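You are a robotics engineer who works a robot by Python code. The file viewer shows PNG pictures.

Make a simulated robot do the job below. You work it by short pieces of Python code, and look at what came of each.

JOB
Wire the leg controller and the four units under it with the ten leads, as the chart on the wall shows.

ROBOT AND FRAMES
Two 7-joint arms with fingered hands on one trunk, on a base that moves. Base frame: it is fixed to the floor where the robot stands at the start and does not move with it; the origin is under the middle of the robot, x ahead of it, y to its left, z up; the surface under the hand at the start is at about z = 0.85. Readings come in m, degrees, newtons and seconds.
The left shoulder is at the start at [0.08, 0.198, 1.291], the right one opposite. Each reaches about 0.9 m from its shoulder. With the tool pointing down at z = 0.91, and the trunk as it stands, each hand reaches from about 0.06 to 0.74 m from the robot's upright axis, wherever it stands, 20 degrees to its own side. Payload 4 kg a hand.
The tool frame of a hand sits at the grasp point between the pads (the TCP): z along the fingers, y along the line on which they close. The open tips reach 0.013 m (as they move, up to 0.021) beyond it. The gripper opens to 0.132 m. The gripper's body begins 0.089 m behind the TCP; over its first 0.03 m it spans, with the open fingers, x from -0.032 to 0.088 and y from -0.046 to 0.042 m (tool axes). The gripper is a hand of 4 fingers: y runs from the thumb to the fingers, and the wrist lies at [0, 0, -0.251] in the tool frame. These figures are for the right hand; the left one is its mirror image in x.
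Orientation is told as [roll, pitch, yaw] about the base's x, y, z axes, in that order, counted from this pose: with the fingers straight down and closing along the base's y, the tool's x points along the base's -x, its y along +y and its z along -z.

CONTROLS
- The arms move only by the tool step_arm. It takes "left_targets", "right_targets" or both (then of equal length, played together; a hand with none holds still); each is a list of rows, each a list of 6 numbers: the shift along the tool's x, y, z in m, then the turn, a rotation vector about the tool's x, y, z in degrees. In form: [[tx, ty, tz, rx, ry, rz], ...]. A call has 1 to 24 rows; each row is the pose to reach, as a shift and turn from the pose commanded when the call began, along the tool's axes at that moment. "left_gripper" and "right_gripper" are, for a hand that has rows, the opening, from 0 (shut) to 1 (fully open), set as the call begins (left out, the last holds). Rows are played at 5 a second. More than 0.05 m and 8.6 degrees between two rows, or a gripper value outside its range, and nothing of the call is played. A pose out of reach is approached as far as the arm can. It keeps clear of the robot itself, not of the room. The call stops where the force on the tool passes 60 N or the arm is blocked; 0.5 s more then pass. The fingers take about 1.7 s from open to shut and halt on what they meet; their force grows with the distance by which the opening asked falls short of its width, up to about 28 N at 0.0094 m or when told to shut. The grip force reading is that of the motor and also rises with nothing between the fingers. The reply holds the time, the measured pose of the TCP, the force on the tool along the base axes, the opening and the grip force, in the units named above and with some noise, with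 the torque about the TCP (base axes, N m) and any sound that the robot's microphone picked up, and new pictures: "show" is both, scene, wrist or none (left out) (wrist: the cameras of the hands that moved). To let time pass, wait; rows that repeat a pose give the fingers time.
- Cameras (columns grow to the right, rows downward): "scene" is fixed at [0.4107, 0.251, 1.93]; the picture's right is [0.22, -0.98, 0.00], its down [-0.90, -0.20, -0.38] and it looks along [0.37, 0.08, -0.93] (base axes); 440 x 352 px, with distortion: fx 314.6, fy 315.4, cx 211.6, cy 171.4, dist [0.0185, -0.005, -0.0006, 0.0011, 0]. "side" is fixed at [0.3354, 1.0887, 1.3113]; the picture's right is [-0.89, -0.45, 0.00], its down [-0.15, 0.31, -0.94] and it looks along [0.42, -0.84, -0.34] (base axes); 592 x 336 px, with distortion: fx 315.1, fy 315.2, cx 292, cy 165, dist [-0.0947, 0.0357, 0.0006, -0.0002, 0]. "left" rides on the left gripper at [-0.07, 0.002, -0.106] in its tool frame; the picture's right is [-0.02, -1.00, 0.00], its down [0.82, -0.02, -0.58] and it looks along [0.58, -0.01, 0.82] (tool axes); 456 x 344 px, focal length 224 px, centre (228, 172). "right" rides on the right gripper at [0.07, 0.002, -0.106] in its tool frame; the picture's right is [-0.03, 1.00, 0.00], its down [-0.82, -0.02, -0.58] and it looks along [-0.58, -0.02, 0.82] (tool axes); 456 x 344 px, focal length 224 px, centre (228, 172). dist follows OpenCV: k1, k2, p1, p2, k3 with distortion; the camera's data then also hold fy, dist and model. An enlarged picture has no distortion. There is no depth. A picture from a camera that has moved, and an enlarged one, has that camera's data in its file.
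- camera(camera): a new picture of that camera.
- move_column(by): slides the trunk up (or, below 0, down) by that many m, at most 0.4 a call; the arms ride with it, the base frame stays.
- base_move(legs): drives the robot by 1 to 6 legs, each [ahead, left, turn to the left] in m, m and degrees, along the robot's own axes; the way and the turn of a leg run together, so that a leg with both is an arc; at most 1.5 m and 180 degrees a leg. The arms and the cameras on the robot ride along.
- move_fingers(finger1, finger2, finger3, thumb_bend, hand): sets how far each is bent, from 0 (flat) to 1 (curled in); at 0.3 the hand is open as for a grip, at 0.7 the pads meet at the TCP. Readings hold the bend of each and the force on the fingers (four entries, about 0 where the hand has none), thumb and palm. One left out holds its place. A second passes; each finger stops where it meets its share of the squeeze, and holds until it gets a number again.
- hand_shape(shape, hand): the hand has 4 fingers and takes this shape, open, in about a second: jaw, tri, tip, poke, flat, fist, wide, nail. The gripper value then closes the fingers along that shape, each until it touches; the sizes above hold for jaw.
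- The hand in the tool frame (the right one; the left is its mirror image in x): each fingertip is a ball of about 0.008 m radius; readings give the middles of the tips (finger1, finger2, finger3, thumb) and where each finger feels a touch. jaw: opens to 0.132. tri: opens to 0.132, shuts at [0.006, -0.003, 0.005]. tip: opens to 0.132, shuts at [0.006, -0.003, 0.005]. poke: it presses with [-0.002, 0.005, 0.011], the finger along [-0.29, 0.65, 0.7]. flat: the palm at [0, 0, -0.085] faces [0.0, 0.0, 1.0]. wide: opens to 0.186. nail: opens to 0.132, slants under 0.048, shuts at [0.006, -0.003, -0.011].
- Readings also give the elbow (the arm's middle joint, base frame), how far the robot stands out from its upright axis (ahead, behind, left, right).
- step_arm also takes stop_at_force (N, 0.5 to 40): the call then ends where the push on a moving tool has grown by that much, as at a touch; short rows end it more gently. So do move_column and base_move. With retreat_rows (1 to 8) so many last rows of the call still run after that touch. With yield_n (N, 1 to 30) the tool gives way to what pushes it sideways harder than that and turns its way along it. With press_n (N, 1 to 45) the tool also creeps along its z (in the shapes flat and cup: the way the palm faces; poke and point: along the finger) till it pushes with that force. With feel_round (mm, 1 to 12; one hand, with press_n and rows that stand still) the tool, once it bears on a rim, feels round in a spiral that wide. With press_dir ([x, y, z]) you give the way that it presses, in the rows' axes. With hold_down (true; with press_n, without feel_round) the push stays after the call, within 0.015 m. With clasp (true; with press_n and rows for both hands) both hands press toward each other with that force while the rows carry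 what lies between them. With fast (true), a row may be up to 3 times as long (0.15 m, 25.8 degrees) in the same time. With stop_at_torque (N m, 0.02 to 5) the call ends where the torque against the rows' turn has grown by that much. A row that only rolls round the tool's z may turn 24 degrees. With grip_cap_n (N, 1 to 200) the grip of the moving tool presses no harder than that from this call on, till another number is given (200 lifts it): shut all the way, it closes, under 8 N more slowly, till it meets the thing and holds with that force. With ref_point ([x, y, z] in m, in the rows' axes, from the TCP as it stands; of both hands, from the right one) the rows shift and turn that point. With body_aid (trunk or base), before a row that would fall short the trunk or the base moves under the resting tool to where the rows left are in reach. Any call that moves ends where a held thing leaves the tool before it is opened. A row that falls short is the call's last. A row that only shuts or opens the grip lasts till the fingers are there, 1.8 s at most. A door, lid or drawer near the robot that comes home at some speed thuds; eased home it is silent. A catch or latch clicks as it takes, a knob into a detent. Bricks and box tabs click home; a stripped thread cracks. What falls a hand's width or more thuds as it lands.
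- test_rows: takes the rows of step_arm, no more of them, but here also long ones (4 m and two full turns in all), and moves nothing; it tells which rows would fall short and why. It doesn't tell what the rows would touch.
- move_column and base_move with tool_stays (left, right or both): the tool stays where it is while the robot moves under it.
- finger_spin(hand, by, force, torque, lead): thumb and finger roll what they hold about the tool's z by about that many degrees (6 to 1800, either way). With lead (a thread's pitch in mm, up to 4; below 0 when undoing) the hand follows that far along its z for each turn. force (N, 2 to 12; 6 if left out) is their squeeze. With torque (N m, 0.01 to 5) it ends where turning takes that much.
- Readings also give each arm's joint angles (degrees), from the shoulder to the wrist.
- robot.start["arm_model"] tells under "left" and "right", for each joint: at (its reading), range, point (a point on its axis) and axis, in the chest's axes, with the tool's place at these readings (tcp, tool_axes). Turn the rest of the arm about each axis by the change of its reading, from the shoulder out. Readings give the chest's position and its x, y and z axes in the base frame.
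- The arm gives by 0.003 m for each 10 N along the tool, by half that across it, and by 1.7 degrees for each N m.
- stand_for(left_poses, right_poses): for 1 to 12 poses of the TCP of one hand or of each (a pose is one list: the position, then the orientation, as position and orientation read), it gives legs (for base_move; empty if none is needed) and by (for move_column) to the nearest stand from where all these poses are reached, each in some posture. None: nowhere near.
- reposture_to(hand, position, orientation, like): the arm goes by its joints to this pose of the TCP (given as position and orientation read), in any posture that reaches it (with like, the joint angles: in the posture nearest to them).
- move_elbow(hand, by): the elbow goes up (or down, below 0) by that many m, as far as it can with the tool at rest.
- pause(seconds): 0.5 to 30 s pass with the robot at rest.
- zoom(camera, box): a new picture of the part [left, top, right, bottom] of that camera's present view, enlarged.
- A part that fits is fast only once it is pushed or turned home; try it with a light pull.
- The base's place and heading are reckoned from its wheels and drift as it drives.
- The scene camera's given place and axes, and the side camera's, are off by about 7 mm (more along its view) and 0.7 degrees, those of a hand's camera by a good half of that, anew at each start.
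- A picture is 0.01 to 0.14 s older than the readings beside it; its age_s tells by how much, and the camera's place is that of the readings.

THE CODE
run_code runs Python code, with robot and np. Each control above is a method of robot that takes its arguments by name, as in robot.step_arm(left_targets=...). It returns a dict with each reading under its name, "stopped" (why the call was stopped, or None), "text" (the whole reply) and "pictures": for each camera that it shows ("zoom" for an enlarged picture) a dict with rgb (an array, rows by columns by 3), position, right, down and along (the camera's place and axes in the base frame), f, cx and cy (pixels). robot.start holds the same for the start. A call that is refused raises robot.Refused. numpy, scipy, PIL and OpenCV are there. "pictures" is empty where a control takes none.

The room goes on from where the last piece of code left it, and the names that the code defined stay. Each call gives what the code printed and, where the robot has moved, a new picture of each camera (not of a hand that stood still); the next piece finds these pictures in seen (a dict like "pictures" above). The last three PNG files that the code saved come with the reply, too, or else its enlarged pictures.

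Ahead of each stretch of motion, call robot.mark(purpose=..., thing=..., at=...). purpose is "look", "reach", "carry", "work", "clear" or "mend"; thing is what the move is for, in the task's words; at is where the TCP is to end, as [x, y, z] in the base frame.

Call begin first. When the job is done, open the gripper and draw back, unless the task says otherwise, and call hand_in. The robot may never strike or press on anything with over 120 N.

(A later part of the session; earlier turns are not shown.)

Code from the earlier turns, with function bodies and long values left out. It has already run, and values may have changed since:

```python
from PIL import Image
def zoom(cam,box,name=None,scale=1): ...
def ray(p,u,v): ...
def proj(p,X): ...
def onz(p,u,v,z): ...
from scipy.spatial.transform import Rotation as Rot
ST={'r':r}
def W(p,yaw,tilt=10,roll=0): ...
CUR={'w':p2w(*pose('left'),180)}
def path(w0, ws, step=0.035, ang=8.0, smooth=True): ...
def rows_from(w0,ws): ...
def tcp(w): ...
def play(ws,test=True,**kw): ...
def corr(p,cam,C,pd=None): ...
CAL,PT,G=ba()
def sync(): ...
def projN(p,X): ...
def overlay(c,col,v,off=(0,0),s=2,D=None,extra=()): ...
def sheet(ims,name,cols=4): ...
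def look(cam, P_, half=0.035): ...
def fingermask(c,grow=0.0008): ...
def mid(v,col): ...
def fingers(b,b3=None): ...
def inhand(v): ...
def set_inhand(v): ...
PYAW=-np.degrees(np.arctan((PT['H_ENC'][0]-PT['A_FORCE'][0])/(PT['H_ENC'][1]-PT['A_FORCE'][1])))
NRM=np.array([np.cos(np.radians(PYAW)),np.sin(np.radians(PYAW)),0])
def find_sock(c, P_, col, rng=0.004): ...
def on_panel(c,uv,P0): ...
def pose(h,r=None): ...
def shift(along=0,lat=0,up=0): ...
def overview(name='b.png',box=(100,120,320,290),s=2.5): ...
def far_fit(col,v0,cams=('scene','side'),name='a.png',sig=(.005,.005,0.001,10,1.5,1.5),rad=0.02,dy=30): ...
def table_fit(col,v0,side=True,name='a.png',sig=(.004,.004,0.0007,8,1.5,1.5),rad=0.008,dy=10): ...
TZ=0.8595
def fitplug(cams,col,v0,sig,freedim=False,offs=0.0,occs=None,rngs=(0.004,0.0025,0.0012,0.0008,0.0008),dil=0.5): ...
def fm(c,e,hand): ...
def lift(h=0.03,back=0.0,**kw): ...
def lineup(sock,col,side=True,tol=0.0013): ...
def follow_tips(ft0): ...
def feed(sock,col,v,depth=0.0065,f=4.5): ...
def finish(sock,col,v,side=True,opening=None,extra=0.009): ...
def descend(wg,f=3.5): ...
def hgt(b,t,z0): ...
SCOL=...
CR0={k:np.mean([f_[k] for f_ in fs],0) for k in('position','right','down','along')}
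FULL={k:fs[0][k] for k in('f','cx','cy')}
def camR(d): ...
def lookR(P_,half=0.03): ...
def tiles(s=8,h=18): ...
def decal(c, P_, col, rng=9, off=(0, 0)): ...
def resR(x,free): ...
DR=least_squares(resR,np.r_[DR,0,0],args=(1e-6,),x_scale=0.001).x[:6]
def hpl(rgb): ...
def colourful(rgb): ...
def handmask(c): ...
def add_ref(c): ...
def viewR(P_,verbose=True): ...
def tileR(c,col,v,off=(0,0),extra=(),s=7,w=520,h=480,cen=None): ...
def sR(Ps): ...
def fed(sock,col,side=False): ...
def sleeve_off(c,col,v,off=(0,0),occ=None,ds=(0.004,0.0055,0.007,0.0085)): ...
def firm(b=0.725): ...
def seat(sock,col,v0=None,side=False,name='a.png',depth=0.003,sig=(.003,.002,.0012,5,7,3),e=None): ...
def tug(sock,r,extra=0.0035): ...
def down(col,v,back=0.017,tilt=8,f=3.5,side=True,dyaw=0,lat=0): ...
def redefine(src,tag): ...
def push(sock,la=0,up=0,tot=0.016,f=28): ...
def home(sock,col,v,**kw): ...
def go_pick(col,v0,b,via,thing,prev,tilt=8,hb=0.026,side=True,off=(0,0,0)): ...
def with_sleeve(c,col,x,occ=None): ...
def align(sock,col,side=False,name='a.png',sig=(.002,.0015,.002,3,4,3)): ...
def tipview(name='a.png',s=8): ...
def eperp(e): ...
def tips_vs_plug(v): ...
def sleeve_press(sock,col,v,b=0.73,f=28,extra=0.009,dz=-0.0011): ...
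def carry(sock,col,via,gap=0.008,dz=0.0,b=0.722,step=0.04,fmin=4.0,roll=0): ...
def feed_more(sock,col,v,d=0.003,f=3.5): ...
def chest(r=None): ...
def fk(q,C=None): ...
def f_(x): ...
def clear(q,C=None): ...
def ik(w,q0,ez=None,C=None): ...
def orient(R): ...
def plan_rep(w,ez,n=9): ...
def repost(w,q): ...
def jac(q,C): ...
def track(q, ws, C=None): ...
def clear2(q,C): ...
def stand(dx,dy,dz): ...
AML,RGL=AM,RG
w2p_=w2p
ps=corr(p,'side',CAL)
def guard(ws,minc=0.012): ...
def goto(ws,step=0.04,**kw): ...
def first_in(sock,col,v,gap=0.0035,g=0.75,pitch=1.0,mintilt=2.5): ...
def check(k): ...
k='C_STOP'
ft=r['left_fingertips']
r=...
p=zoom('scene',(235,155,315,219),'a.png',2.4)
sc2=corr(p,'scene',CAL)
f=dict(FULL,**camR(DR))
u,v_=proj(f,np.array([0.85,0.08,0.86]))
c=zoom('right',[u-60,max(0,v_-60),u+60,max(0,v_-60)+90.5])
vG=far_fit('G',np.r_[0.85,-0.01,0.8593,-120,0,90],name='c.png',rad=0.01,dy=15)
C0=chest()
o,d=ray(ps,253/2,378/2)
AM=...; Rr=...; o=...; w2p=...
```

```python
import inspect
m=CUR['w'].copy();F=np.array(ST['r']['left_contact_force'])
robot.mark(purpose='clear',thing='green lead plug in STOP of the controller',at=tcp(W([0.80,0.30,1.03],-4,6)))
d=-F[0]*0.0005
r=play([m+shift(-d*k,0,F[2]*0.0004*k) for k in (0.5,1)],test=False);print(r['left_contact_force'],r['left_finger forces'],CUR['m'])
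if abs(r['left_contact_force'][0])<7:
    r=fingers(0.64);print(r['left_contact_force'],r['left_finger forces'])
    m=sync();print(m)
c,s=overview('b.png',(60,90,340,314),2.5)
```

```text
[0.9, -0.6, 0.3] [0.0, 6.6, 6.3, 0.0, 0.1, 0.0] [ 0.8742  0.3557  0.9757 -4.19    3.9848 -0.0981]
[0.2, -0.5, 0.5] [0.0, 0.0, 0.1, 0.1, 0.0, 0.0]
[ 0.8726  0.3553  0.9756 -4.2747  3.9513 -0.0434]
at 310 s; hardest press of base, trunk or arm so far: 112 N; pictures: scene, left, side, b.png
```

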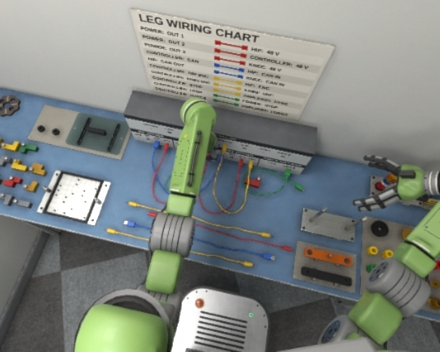

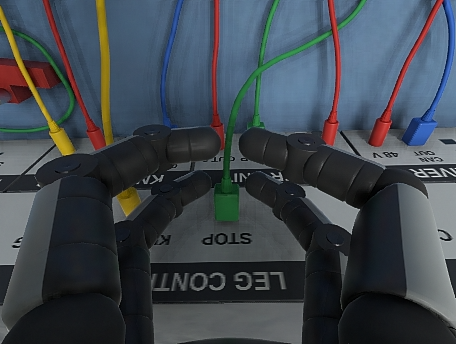

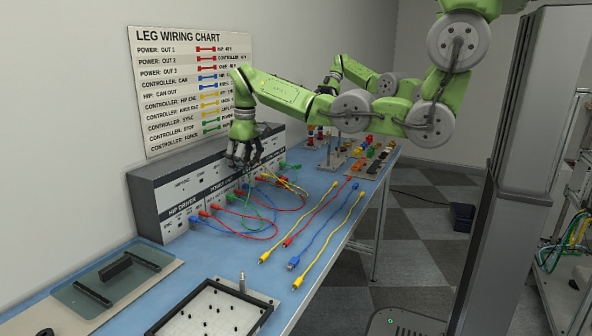

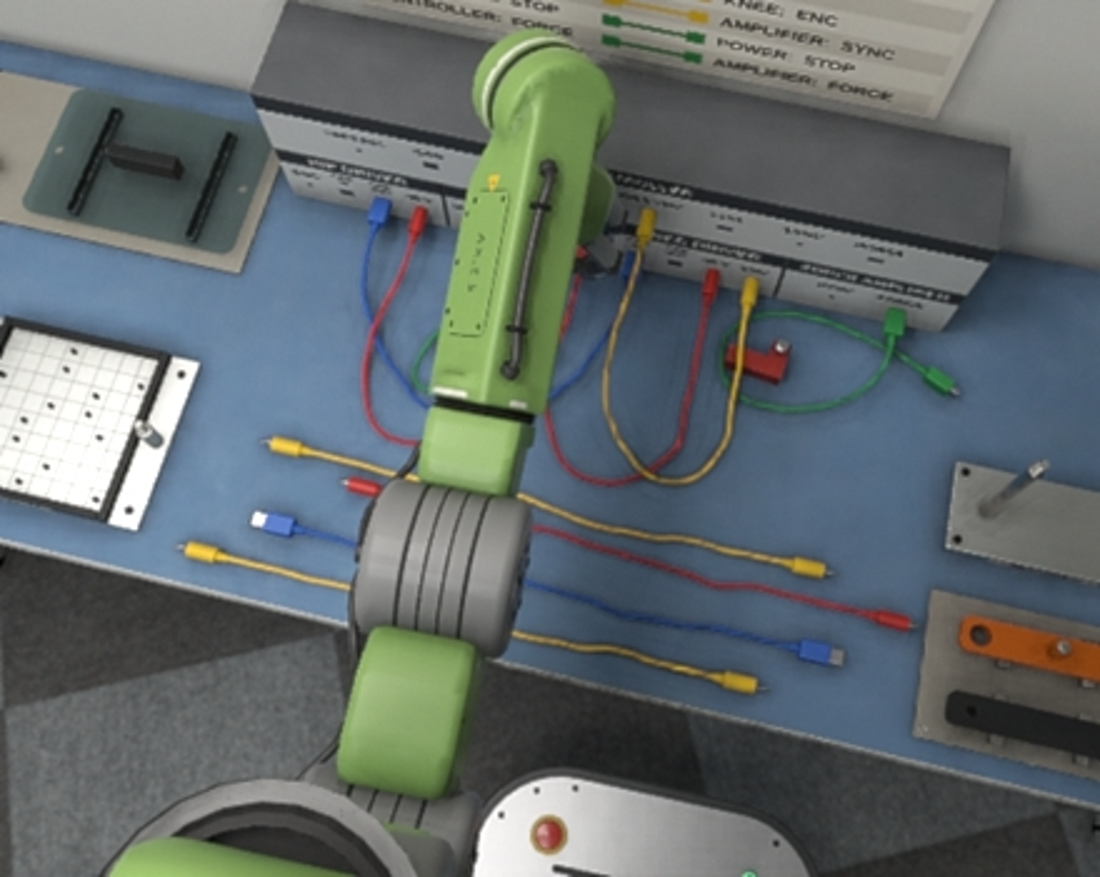

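```python
m=sync()
r=goto([m+[-0.006,0,0.035,0,0,0],W([0.815,0.30,1.035],5,5)]);print(r['left_contact_force'],CUR['m'])
if not r['stopped']:
    robot.mark(purpose='reach',thing='free plug of the green lead',at=tcp(W([0.79,0.185,1.035],5,5)))
    r=robot.base_move(legs=[[-0.025,-0.115,0]],tool_stays='right');ST['r']=r;print(r['text'])
    print(sync())
    c=viewR(PT['A_SYNC'])
```

```text
column room min 78 mm at row 3/3, end q [  -7.   -5.   95.   25.   53. -140.  -25.] max err 0.0
[0.2, 0.1, -0.4] [0.8138 0.2997 1.0327 5.1009 4.8001 0.0142]
clock: 314.5
left_position: [0.7712, 0.1825, 1.0358]
left_orientation: [0.1, 4.7, -175.1]
left_contact_force: [-0.4, 0.1, -0.6]
left_ft_torque: [0.02, 0.02, -0.02]
left_opening: 0.0091
left_finger_force: 0.2
left_shape: fingers
left_bend: [0.73, 0.64, 0.64, 0.55]
left_finger forces: [0.1, 0.0, 0.0, 0.0, 0.0, 0.0]
left_fingertips: [[-0.0182, 0.0126, -0.0106], [0.0175, 0.0179, 0.0051], [0.0179, -0.018, 0.0051], [-0.0181, -0.012, -0.0109]]
left_joint angles: [-6.9, -6.5, 92.8, 29.3, 56.0, -143.9, -22.0]
left_elbow: [0.4582, 0.2191, 1.1901]
right_position: [0.8187, -0.1393, 1.0727]
right_orientation: [0.3, -44.9, 79.6]
right_contact_force: [-0.3, -0.4, -0.2]
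right_ft_torque: [-0.01, -0.01, 0.03]
right_opening: 0.1319
right_finger_force: 0.2
right_shape: jaw
right_bend: [0.3, 0.3, 0.3, 0.3]
right_finger forces: [0.0, 0.1, 0.1, 0.0, 0.0, 0.0]
right_fingertips: [[0.0175, 0.0742, 0.0049], [-0.0178, 0.0743, 0.005], [-0.0172, -0.0743, 0.0049], [0.0188, -0.0741, 0.0044]]
right_joint angles: [18.1, 15.4, 51.3, 52.5, 164.8, 154.7, -48.9]
right_elbow: [0.5133, -0.226, 1.137]
trunk travel left (down, up): [-0.74, 0.1]
robot x, y, heading: [0.2294, 0.0352, 0.5]
stands out: [0.674, 0.275, 0.275, 0.415]
chest position: [0.2327, 0.0336, 1.33]
chest axes: [[1.0, 0.0065, -0.0025], [-0.0065, 1.0, 0.0004], [0.0025, -0.0004, 1.0]]
hardest press of base, trunk or arm so far: 112 N
stops so far: 1
[ 0.7891  0.1846  1.0323  4.902   4.6789 -0.056 ]
right view: shift px [6.  3.2] n 3007 corr 0.98
at 314 s; hardest press of base, trunk or arm so far: 112 N; pictures: scene, left, side, 3010_zoom.png
```

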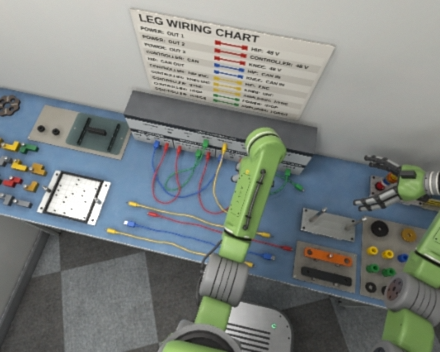

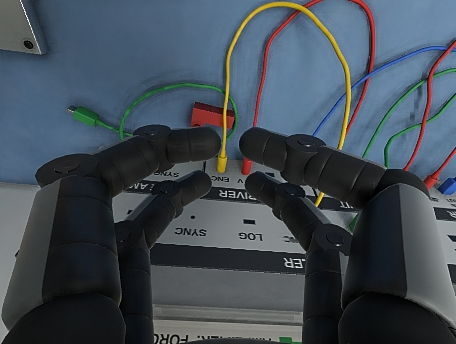

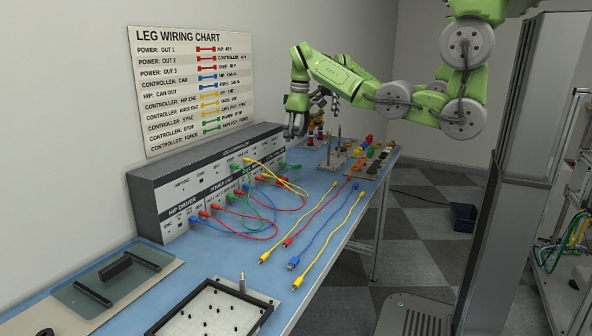

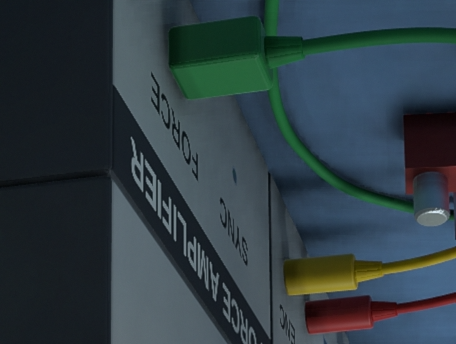

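```python
tiles=[]
for k in ['C_SYNC','C_LOG','C_FORCE','C_48','C_CAN']:
    col=SCOL.get(k,'G')
    try:
        c=look('left',PT[k],0.025);f=find_sock(c,PT[k],col,0.006)
        S=on_panel(c,f[0],PT[k]);print(k,((S-PT[k])*1e3).round(1),round(f[1],2),'cam',c['position'].round(3))
    except Exception as ex: print(k,ex)
for k,col in (('K_ENC','Y'),('K_48','R'),('C_KNEEENC','Y'),('A_FORCE','G')):
    v0=np.r_[PT[k],PYAW,0,0];c=look('left',PT[k]-NRM*0.012,0.03)
    x,ne,me=fitplug([c],col,v0,(.003,.003,0.0001,1,1,.01),False,[0.01],occs=[fingermask(c)],rngs=(0.004,0.0025,0.0012,0.0008));print(k,((x[:3]-PT[k])*1e3).round(1),ne,round(me,2));tiles.append(overlay(c,col,x[:6],x[9:11],1))
sheet(tiles,'a.png',2)
# right camera
def refitR(pts):
    global DR
    for it in range(2):
        ds=[]
        for P_ in pts:
            c=viewR(P_,it==1);dR=Rot.from_matrix(np.c_[c['right'],c['down'],c['along']]@np.c_[CR0['right'],CR0['down'],CR0['along']].T).as_rotvec();ds.append(np.r_[c['position']-CR0['position'],dR])
        DR=np.mean(ds,0)
    print(DR,np.std(ds,0))
refitR([PT[k] for k in('A_SYNC','C_FORCE','C_SYNC','C_48','P_2','H_IN')])
```

```text
C_SYNC [ 0.   0.6 -0.8] 1.07 cam [0.695 0.175 1.134]
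C_LOG [ 0.   0.7 -0.9] 1.13 cam [0.695 0.175 1.134]
C_FORCE [-0.1 -4.4 -1.1] 0.28 cam [0.695 0.175 1.134]
C_48 [-0.1 -7.9  1. ] 4.85 cam [0.695 0.175 1.134]
C_CAN [-0.  -0.5 -1.8] 0.65 cam [0.695 0.175 1.134]
K_ENC [-0.1  0.6  0. ] [99] 0.19
K_48 [-0.1  0.6 -0. ] [58] 0.06
C_KNEEENC [0. 0. 0.] [0] 9
A_FORCE [0. 0. 0.] [0] 9
right view: shift px [-0.  0.] n 3003 corr 0.98
right view: shift px [-0. -0.] n 3015 corr 0.98
right view: shift px [-0. -0.] n 2955 corr 0.97
right view: shift px [0.  0.1] n 3021 corr 0.86
right view: shift px [-0.1 -0.2] n 2988 corr 0.93
right view: shift px [-0. -0.] n 2776 corr 0.88
[-0.0014 -0.0118  0.0084  0.0003  0.0101  0.0093] [0.0001 0.0001 0.0001 0.0003 0.0001 0.0002]
at 314 s; hardest press of base, trunk or arm so far: 112 N; pictures: a.png
```

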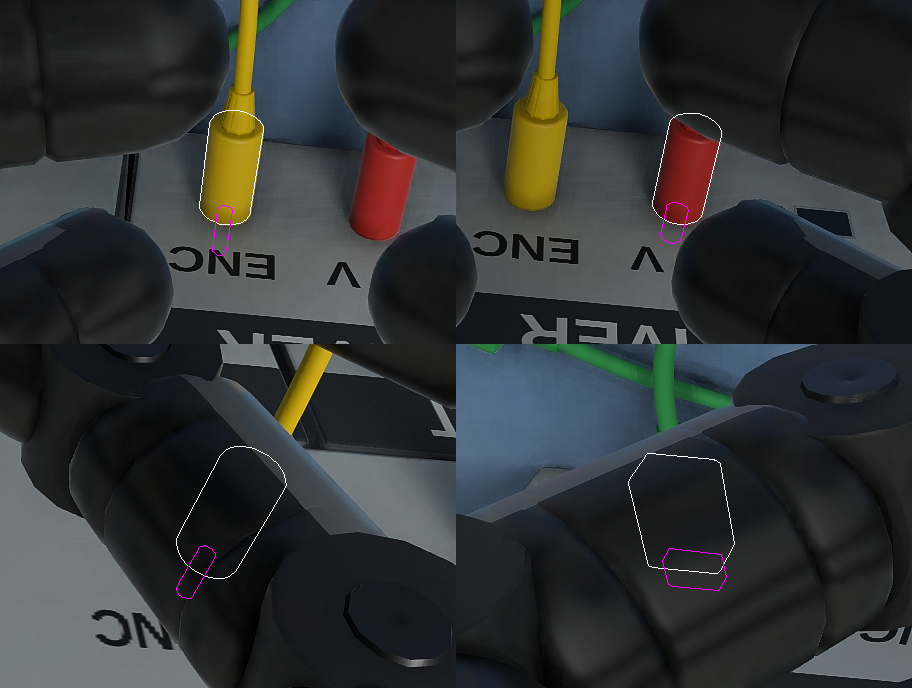

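```python
print(vG)
cs=[look('left',mid(vG,'G'),0.03),lookR(mid(vG,'G'),0.03),look('side',mid(vG,'G'),0.03),look('scene',mid(vG,'G'),0.03)]
x,ne,me=fitplug(cs,'G',np.array(vG),(.003,.003,0.001,6,3,4),False,[0.5,1,1,1],occs=[fingermask(cs[0]),None,None,None],rngs=(0.004,0.0025,0.0012,0.0008));print(x.round(4),ne,me)
sheet([overlay(c,'G',x[:6],x[9+2*i:11+2*i],1) for i,c in enumerate(cs)],'a.png',2)
vG=x[:6].copy()
pl=zoom('left',(50,60,260,218),'b.png',2.2)
pr=robot.camera(camera='right')['pictures']['right'];Image.fromarray(pr['rgb']).resize((912,688),Image.BICUBIC).save('c.png')
```

```text
[   0.8449   -0.0106    0.8589 -117.6948    1.037    90.5583]
[   0.845    -0.0101    0.8582 -117.147     0.3039   91.5153    0.6782    0.2153   -0.0396    0.3036   -0.1345   -0.3058    0.0372    0.4062   -0.8644
    0.8624   -0.4429] [101, 56, 96, 100] 0.0823787973922705
at 314 s; hardest press of base, trunk or arm so far: 112 N; pictures: a.png, b.png, c.png
```

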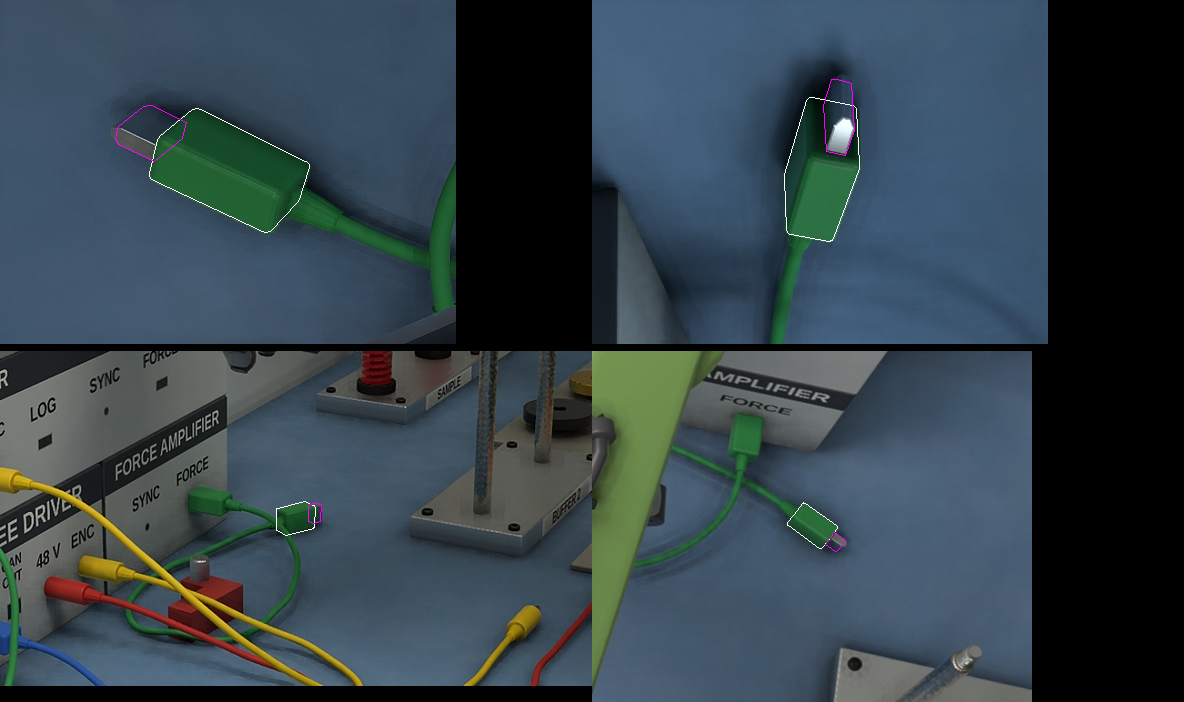

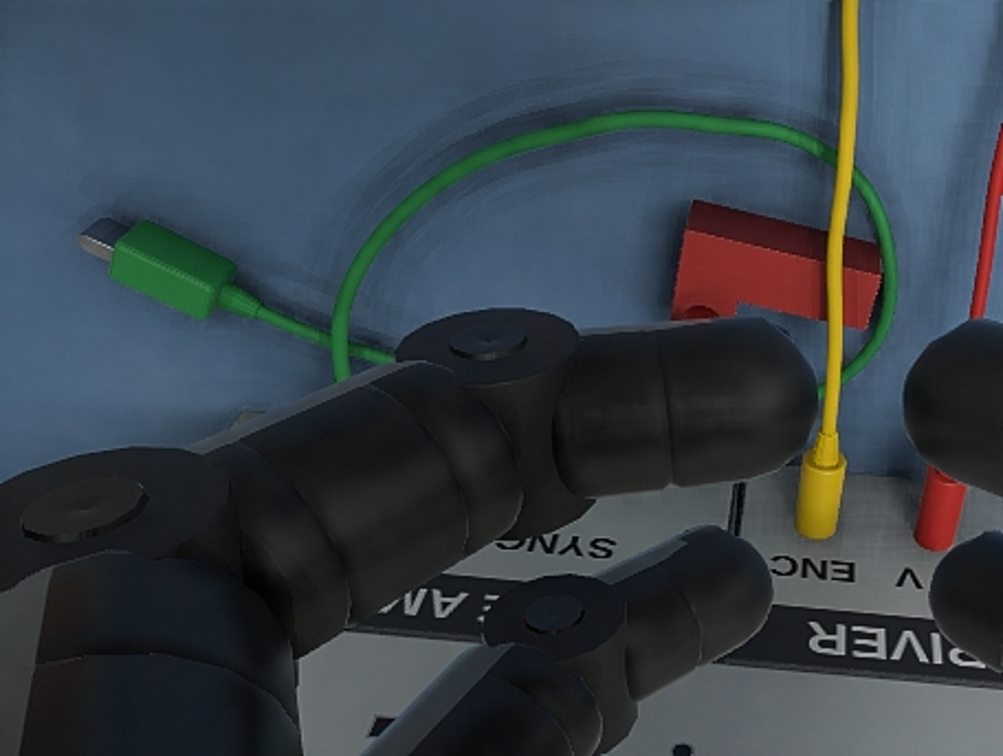

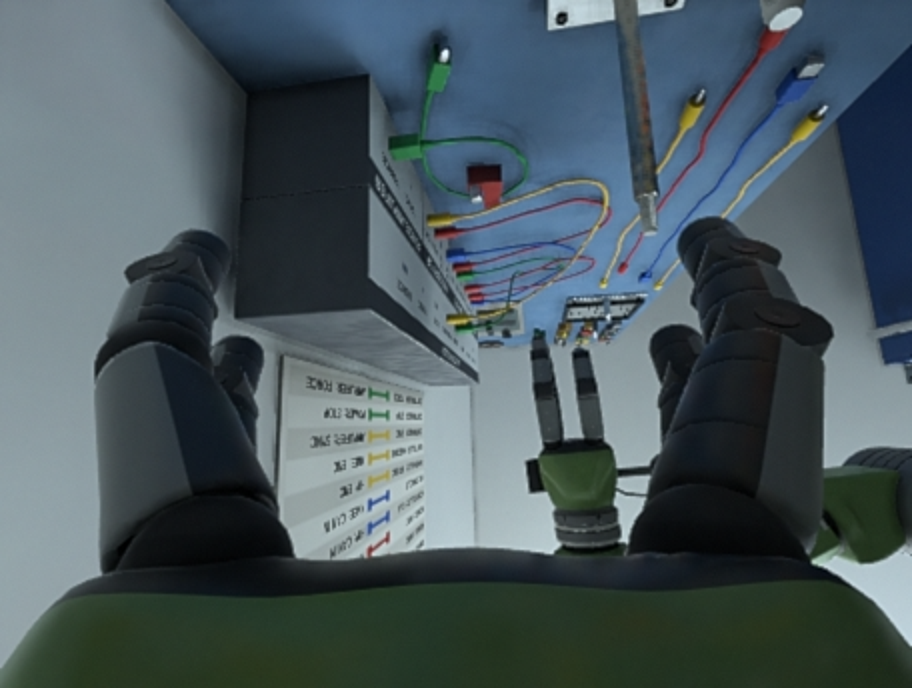

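```python
X,R=pose('left');camp=X+R@np.array([-0.07,0.002,-0.106])
cs=[look('side',camp,0.09),look('scene',camp,0.09),lookR(camp,0.09)]
tiles=[]
from PIL import ImageDraw
for c in cs:
    im=Image.fromarray(c['rgb']).resize((c['rgb'].shape[1]*3//2,c['rgb'].shape[0]*3//2),Image.BICUBIC);d=ImageDraw.Draw(im)
    for ax,colr in zip(range(3),('red','lime','cyan')):
        pts=[camp+R[:,ax]*t for t in(-0.03,-0.02,-0.01,0,0.01,0.02,0.03)]
        for u,v in projN(c,np.array(pts))*1.5: d.ellipse([u-1.5,v-1.5,u+1.5,v+1.5],fill=colr)
    tiles.append(im)
sheet(tiles,'a.png',2)
```

```text
at 314 s; hardest press of base, trunk or arm so far: 112 N; pictures: a.png
```

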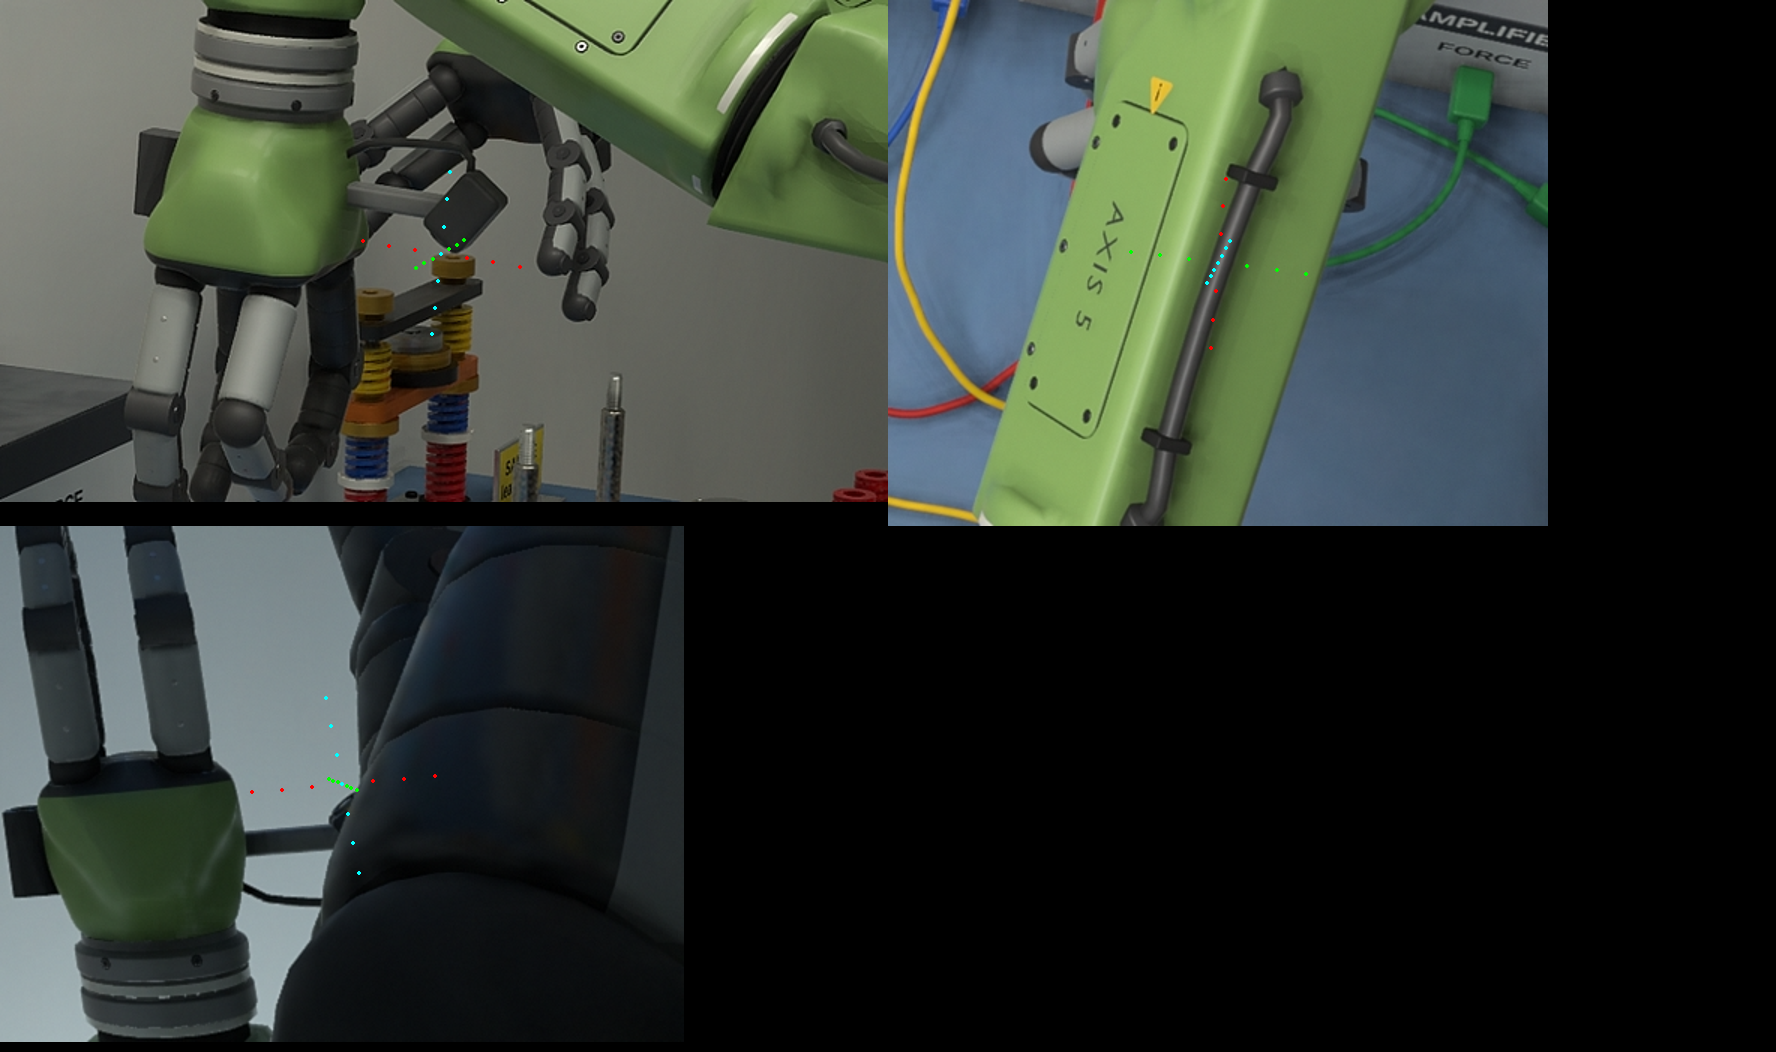

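```python
LS=[((-0.078,0,-0.122),0.02),((-0.05,0,-0.125),0.008),((0.035,0,-0.125),0.018)]+[((a,b,-0.10),0.012) for a in(-0.024,0.024) for b in(-0.035,0.035)]+[((a,b*s,z),0.011) for a in(-0.018,0.018) for s in(-1,1) for b,z in((0.05,-0.04),(0.04,-0.07),(0.035,-0.015))]+[((0,0,-0.125),0.04),((0,0,-0.17),0.033),((0,0,-0.21),0.04),((0,0,-0.251),0.05)]
def room(ws):
    XR,RR=pose('right',ST['r']);RS=[(XR+RR@np.array([a,s*b,z]),0.011) for a in(-0.018,0.018) for s in(-1,1) for b,z in((0.074,0.005),(0.074,-0.02),(0.06,-0.05),(0.04,-0.08))]+[(XR+RR@np.array([0,0,-0.11]),0.05),(XR+RR@np.array([0.078,0,-0.122]),0.02)]
    best={'rod':9,'panel':9,'right':9}
    for w in ws:
        X,R=w2p(w)
        for p_,r_ in LS:
            q=X+R@np.array(p_)
            for ry in(-0.052,-0.173): best['rod']=min(best['rod'],np.linalg.norm([q[0]-0.737,q[1]-ry,max(0,q[2]-1.013)])-r_-0.005)
            best['panel']=min(best['panel'],np.linalg.norm([max(0,(PT['A_FORCE']-q)@NRM),max(0,0.003-q[1],q[1]-0.645),max(0,q[2]-1.035)])-r_)
            best['right']=min(best['right'],min(np.linalg.norm(q-a)-b-r_ for a,b in RS))
    print('room mm',{k:round(v*1e3) for k,v in best.items()});return best
a=np.radians(vG[3]);u=np.array([np.cos(a),np.sin(a),0]);hd=vG[3]+180
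pc=vG[:3]-u*0.0135;pc[2]=TZ+0.001
wg=W(pc,hd,7);wh=W(pc+u*0.006+[0,0,0.028],hd,7)
m=sync();P_=path(m,[W([0.825,0.09,1.0],35,6),W([0.84,0.005,0.95],hd-3,7),wh],step=0.04,ang=8.3)
room(P_);room([wg]);guard(P_);print(robot.test_rows(left_targets=rows_from(m,P_))['text'],wg,len(P_))
```

```text
room mm {'rod': 39, 'panel': 19, 'right': 21}
room mm {'rod': 45, 'panel': 17, 'right': 49}
column room min 88 mm at row 1/8, end q [ -29.   43.   32.   10.   25. -103.   34.] max err 0.0
every row is in reach
left fingertips at the last pose, as now bent (base frame): [[0.843, -0.042, 0.901], [0.865, -0.012, 0.889], [0.833, 0.005, 0.889], [0.822, -0.032, 0.901]] [ 0.8511  0.0019  0.8605 62.853   7.      0.    ] 8
at 314 s; hardest press of base, trunk or arm so far: 112 N; pictures: scene, side
```

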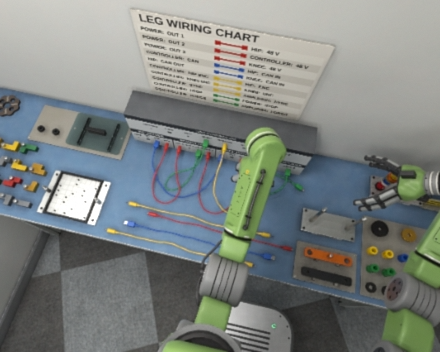

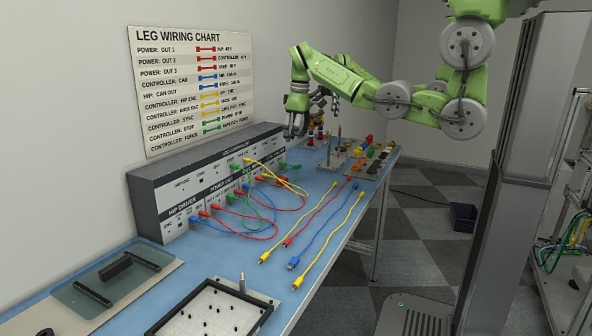

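```python
print(robot.test_rows(left_targets=rows_from(m,P_+[wg,wg-[0,0,0.005,0,0,0]]))['text'])
robot.mark(purpose='reach',thing='free plug of the green lead',at=tcp(wg))
r=play(P_);print(r['left_contact_force'],CUR['m'],wh,r['left_joint angles'])
v=table_fit('G',vG,side=True,rad=0,sig=(.003,.003,0.0007,4,1.5,1.5))
```

```text
every row is in reach
left fingertips at the last pose, as now bent (base frame): [[0.846, -0.037, 0.867], [0.868, -0.006, 0.856], [0.836, 0.01, 0.856], [0.824, -0.026, 0.867]]
[0.2, -0.4, 0.3] [ 0.8509 -0.0042  0.8886 62.831   6.7329  0.0905] [ 0.8484 -0.0034  0.8885 62.853   7.      0.    ] [-28.6, 42.1, 32.8, 11.8, 26.2, -105.0, 34.6]
plug [   0.8451   -0.0105    0.8582 -117.515     0.4263   92.4461] edges [69, 96] res 0.24 offs [ 0.3 -0.9]
at 317 s; hardest press of base, trunk or arm so far: 112 N; pictures: scene, left, side, a.png
```

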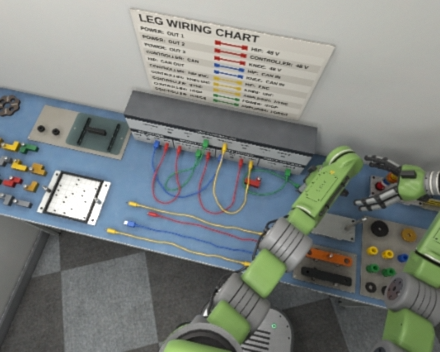

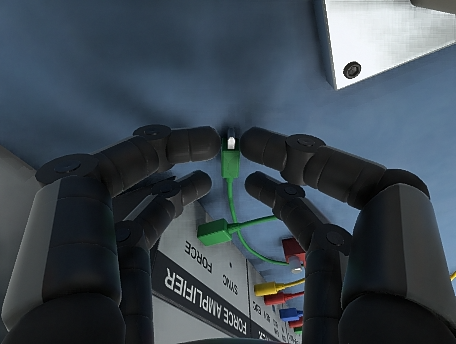

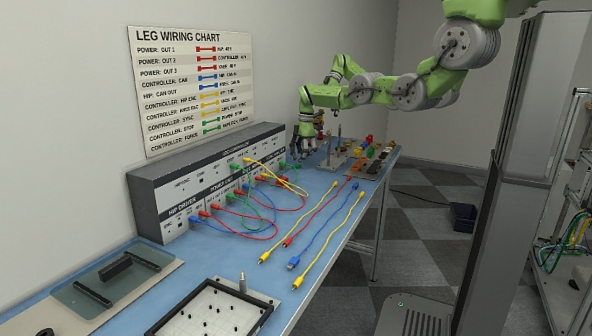

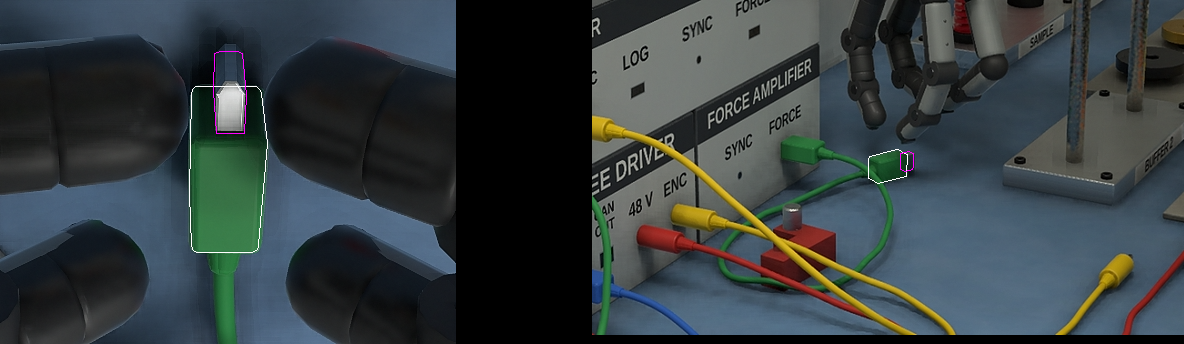

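```python
a=np.radians(v[3]);u=np.array([np.cos(a),np.sin(a),0]);hd=v[3]+180
pc=v[:3]-u*0.0145;pc[2]=TZ+0.0012;wg=W(pc,hd,7);m=sync()
r=play(path(m,[wg+[0,0,0.012,0,0,0],wg],step=0.012),test=False,stop_at_force=3);print(r['left_contact_force'],CUR['m'],wg)
v=table_fit('G',v,rad=0,sig=(.002,.002,0.0007,4,1.5,1.5));ih,dy=inhand(v);print((ih*1e3).round(1),dy)
```

```text
[0.1, -0.2, -0.4] [ 0.8492  0.0027  0.8614 62.8536  7.1611 -0.3072] [ 0.8518  0.0024  0.8607 62.485   7.      0.    ]
plug [   0.844    -0.0094    0.8581 -116.8476    1.6018   91.4226] edges [79, 59] res 0.27 offs [-1.3 -2.4]
[-13.2  -0.9  -3.3] -179.70122600342467
at 318 s; hardest press of base, trunk or arm so far: 112 N; pictures: scene, left, side, a.png
```

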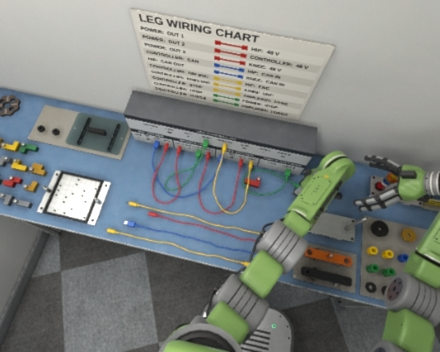

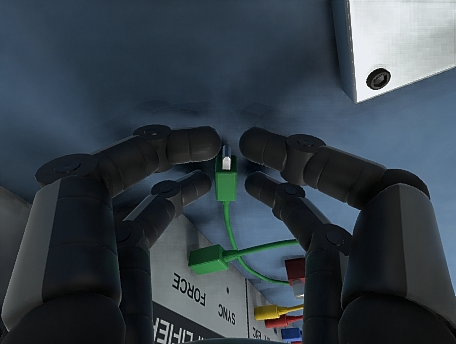

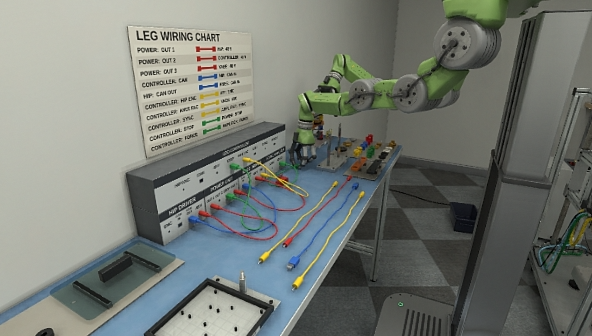

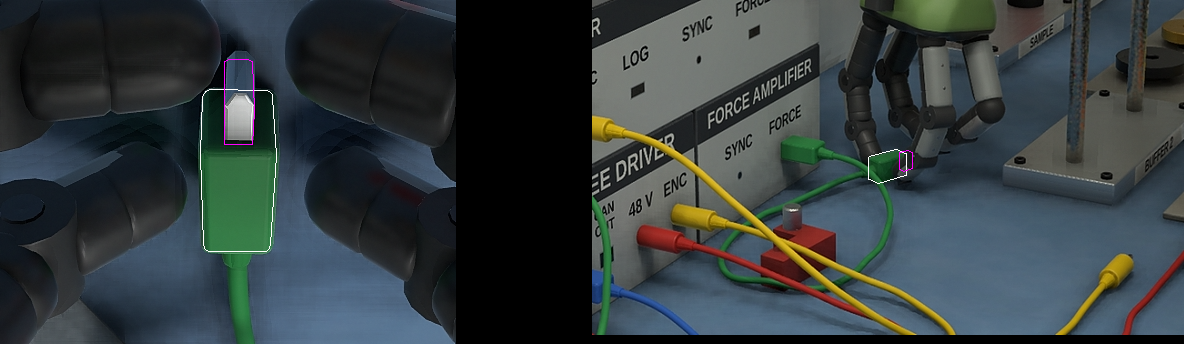

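```python
r=fingers(0.728);print(r['left_finger forces'],r['left_fingertips'][1:3],r['left_contact_force'],r['left_touch'])
v=table_fit('G',v,rad=0,sig=(.002,.002,0.001,4,3,3));set_inhand(v)
m=sync()
w1=W([0.815,0.03,0.94],80,12)
P_=path(m,[W([0.835,0.006,0.89],68,8),w1],step=0.02);room(P_);guard(P_)
if min(r['left_finger forces'][1:3])>3:
    robot.mark(purpose='mend',thing='green lead looped round the red block',at=tcp(w1))
    r=play(P_);print(r['left_contact_force'],r['left_finger forces'][1:3],CUR['m'])
def g1view(name='a.png',cen=(0.82,0.11,0.89)):
    cen=np.array(cen);cs=[look('side',cen,0.075),look('scene',cen,0.11),look('left',cen,0.09),lookR(cen,0.08)]
    sheet([Image.fromarray(c['rgb']).resize((c['rgb'].shape[1]*5//4,c['rgb'].shape[0]*5//4),Image.BICUBIC) for c in cs],name,2);return cs
cs=g1view()
```

```text
[0.1, 6.4, 6.4, 0.1, 0.1, 0.1] [[0.0175, 0.0126, 0.006], [0.0181, -0.0124, 0.0054]] [-0.1, 0.0, 2.2] [None, [0.0188, 0.007, 0.0062], [0.0178, -0.0062, 0.0061], None]
plug [   0.8439   -0.0091    0.8583 -117.7926    1.2825   91.1295] edges [42, 50] res 0.23 offs [-0.1 -1.2]
room mm {'rod': 26, 'panel': 18, 'right': 33}
column room min 154 mm at row 5/5, end q [ -29.   31.   53.   10.   30. -120.   59.] max err 0.0
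[-0.1, -0.5, -0.5] [6.3, 6.3] [ 0.8153  0.0294  0.9392 79.4762 12.1464 -0.0397]
at 321 s; hardest press of base, trunk or arm so far: 112 N; pictures: scene, left, side, a.png
```

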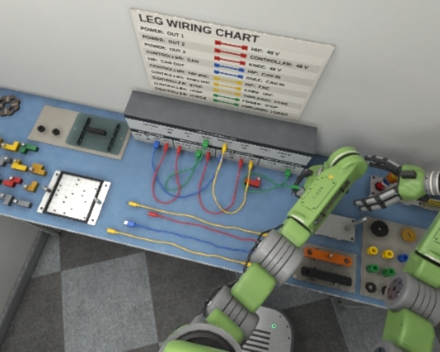

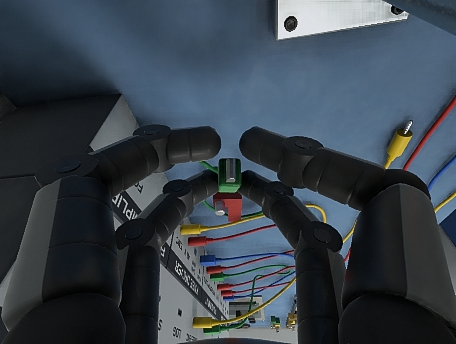

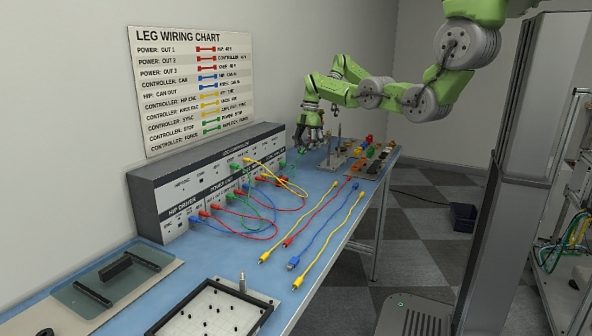

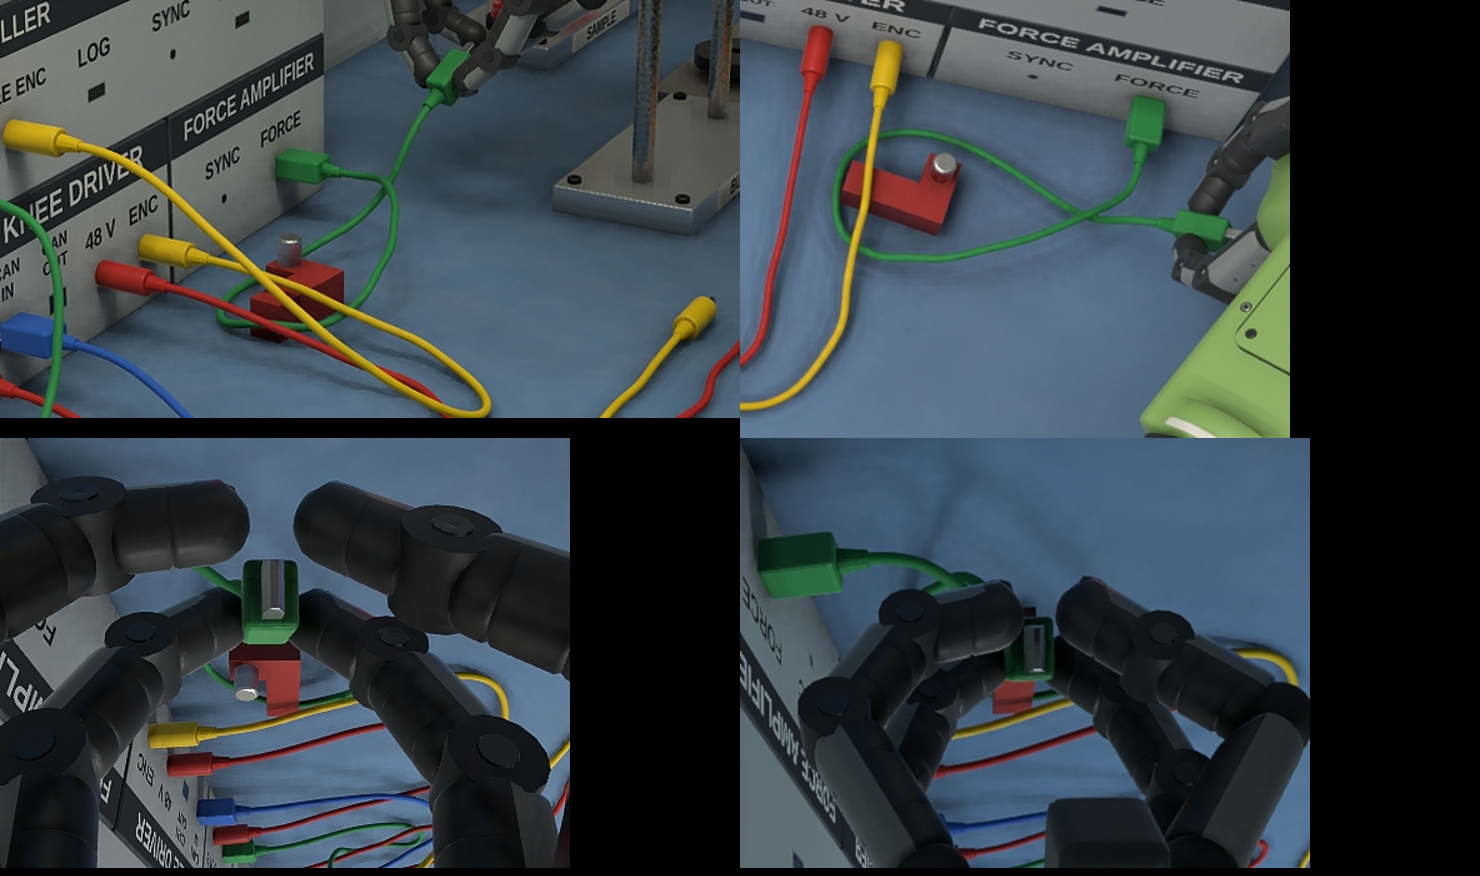

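```python
m=sync();w1=W([0.815,0.065,0.995],80,10)
P_=path(m,[w1],step=0.014);room(P_);guard(P_)
robot.mark(purpose='mend',thing='green lead looped round the red block',at=tcp(w1))
r=play(P_,stop_at_force=2.5);print(r['left_contact_force'],r['left_finger forces'][1:3],CUR['m'])
cs=g1view(cen=(0.82,0.11,0.91))
```

```text
room mm {'rod': 39, 'panel': 28, 'right': 30}
column room min 145 mm at row 5/5, end q [ -25.   25.   63.   15.   40. -134.   62.] max err 0.0
[0.3, -0.7, -1.0] [6.4, 6.4] [ 0.8154  0.066   0.9954 80.3175  9.7378 -0.0127]
at 325 s; hardest press of base, trunk or arm so far: 112 N; pictures: scene, left, side, a.png
```

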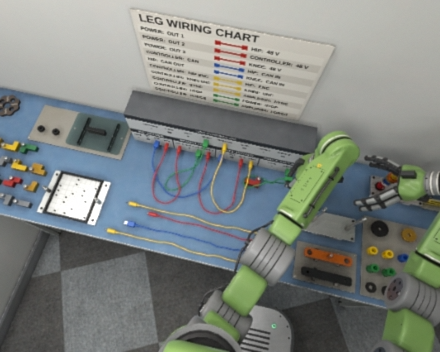

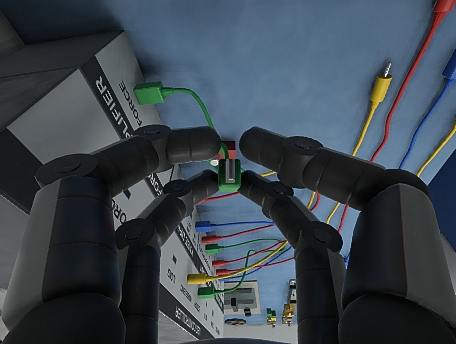

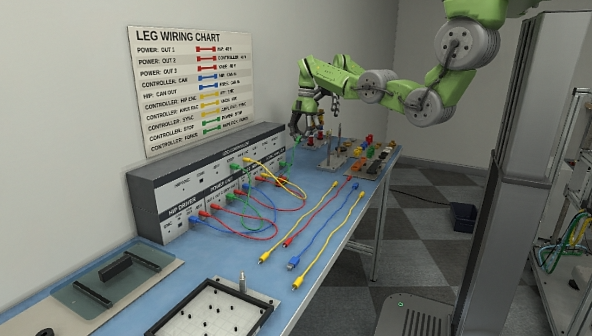

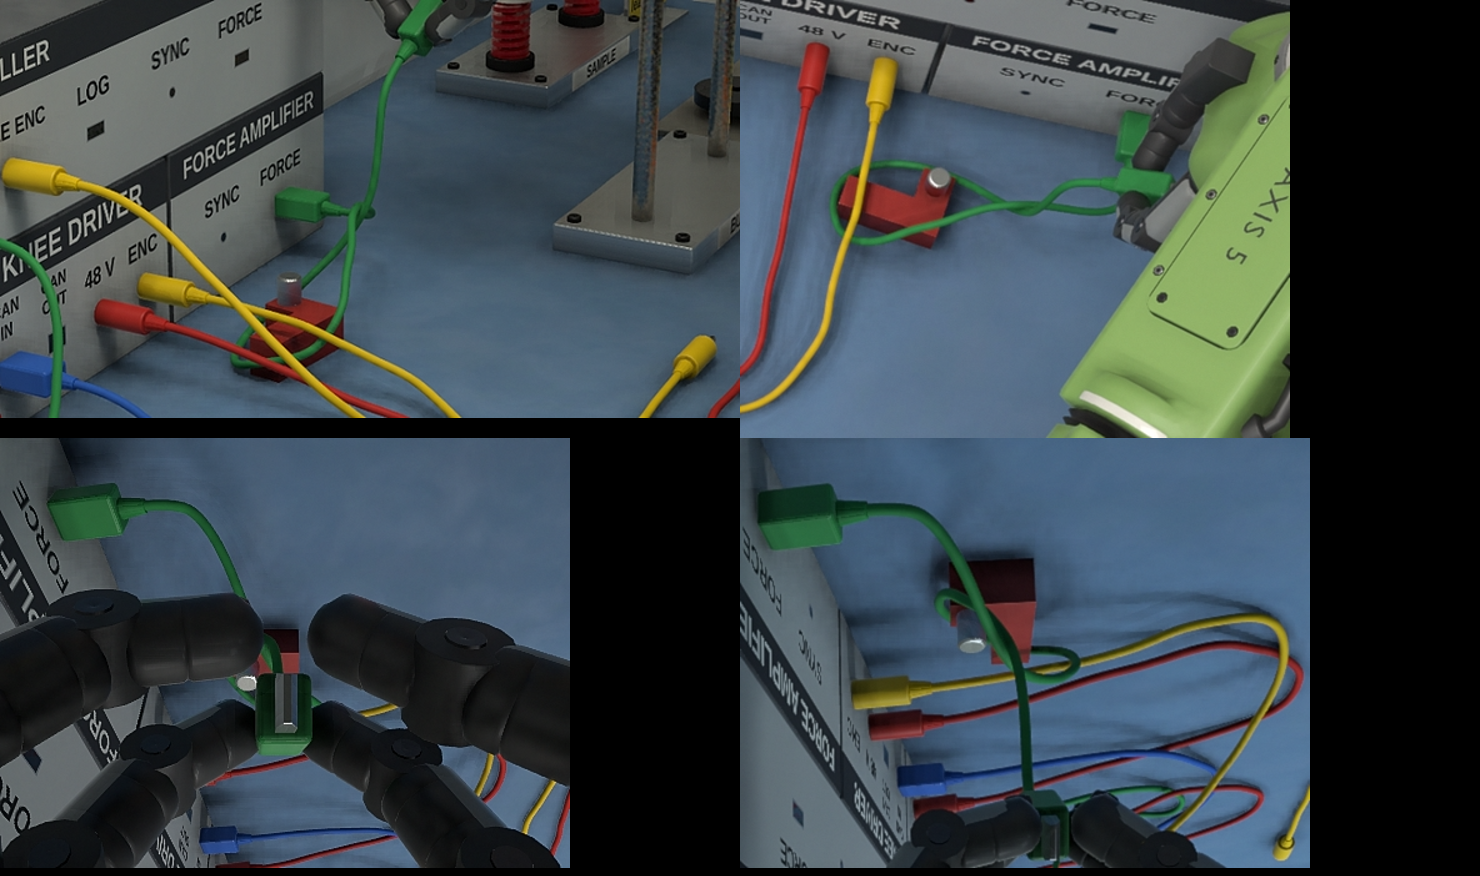

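```python
m=sync();w1=W([0.815,0.135,1.035],78,8)
P_=path(m,[W([0.815,0.11,1.01],79,9),w1],step=0.014);room(P_);guard(P_)
robot.mark(purpose='mend',thing='green lead looped round the red block',at=tcp(w1))
r=play(P_,stop_at_force=2.5);print(r['left_contact_force'],r['left_finger forces'][1:3],CUR['m'])
cs=g1view(cen=(0.82,0.13,0.92))
```

```text
room mm {'rod': 87, 'panel': 29, 'right': 63}
column room min 135 mm at row 5/6, end q [ -17.   18.   76.   15.   47. -141.   57.] max err 0.0
[0.1, 0.5, -0.5] [6.5, 6.4] [ 0.8144  0.1346  1.0343 78.2096  8.4508  0.1296]
at 328 s; hardest press of base, trunk or arm so far: 112 N; pictures: scene, left, side, a.png
```

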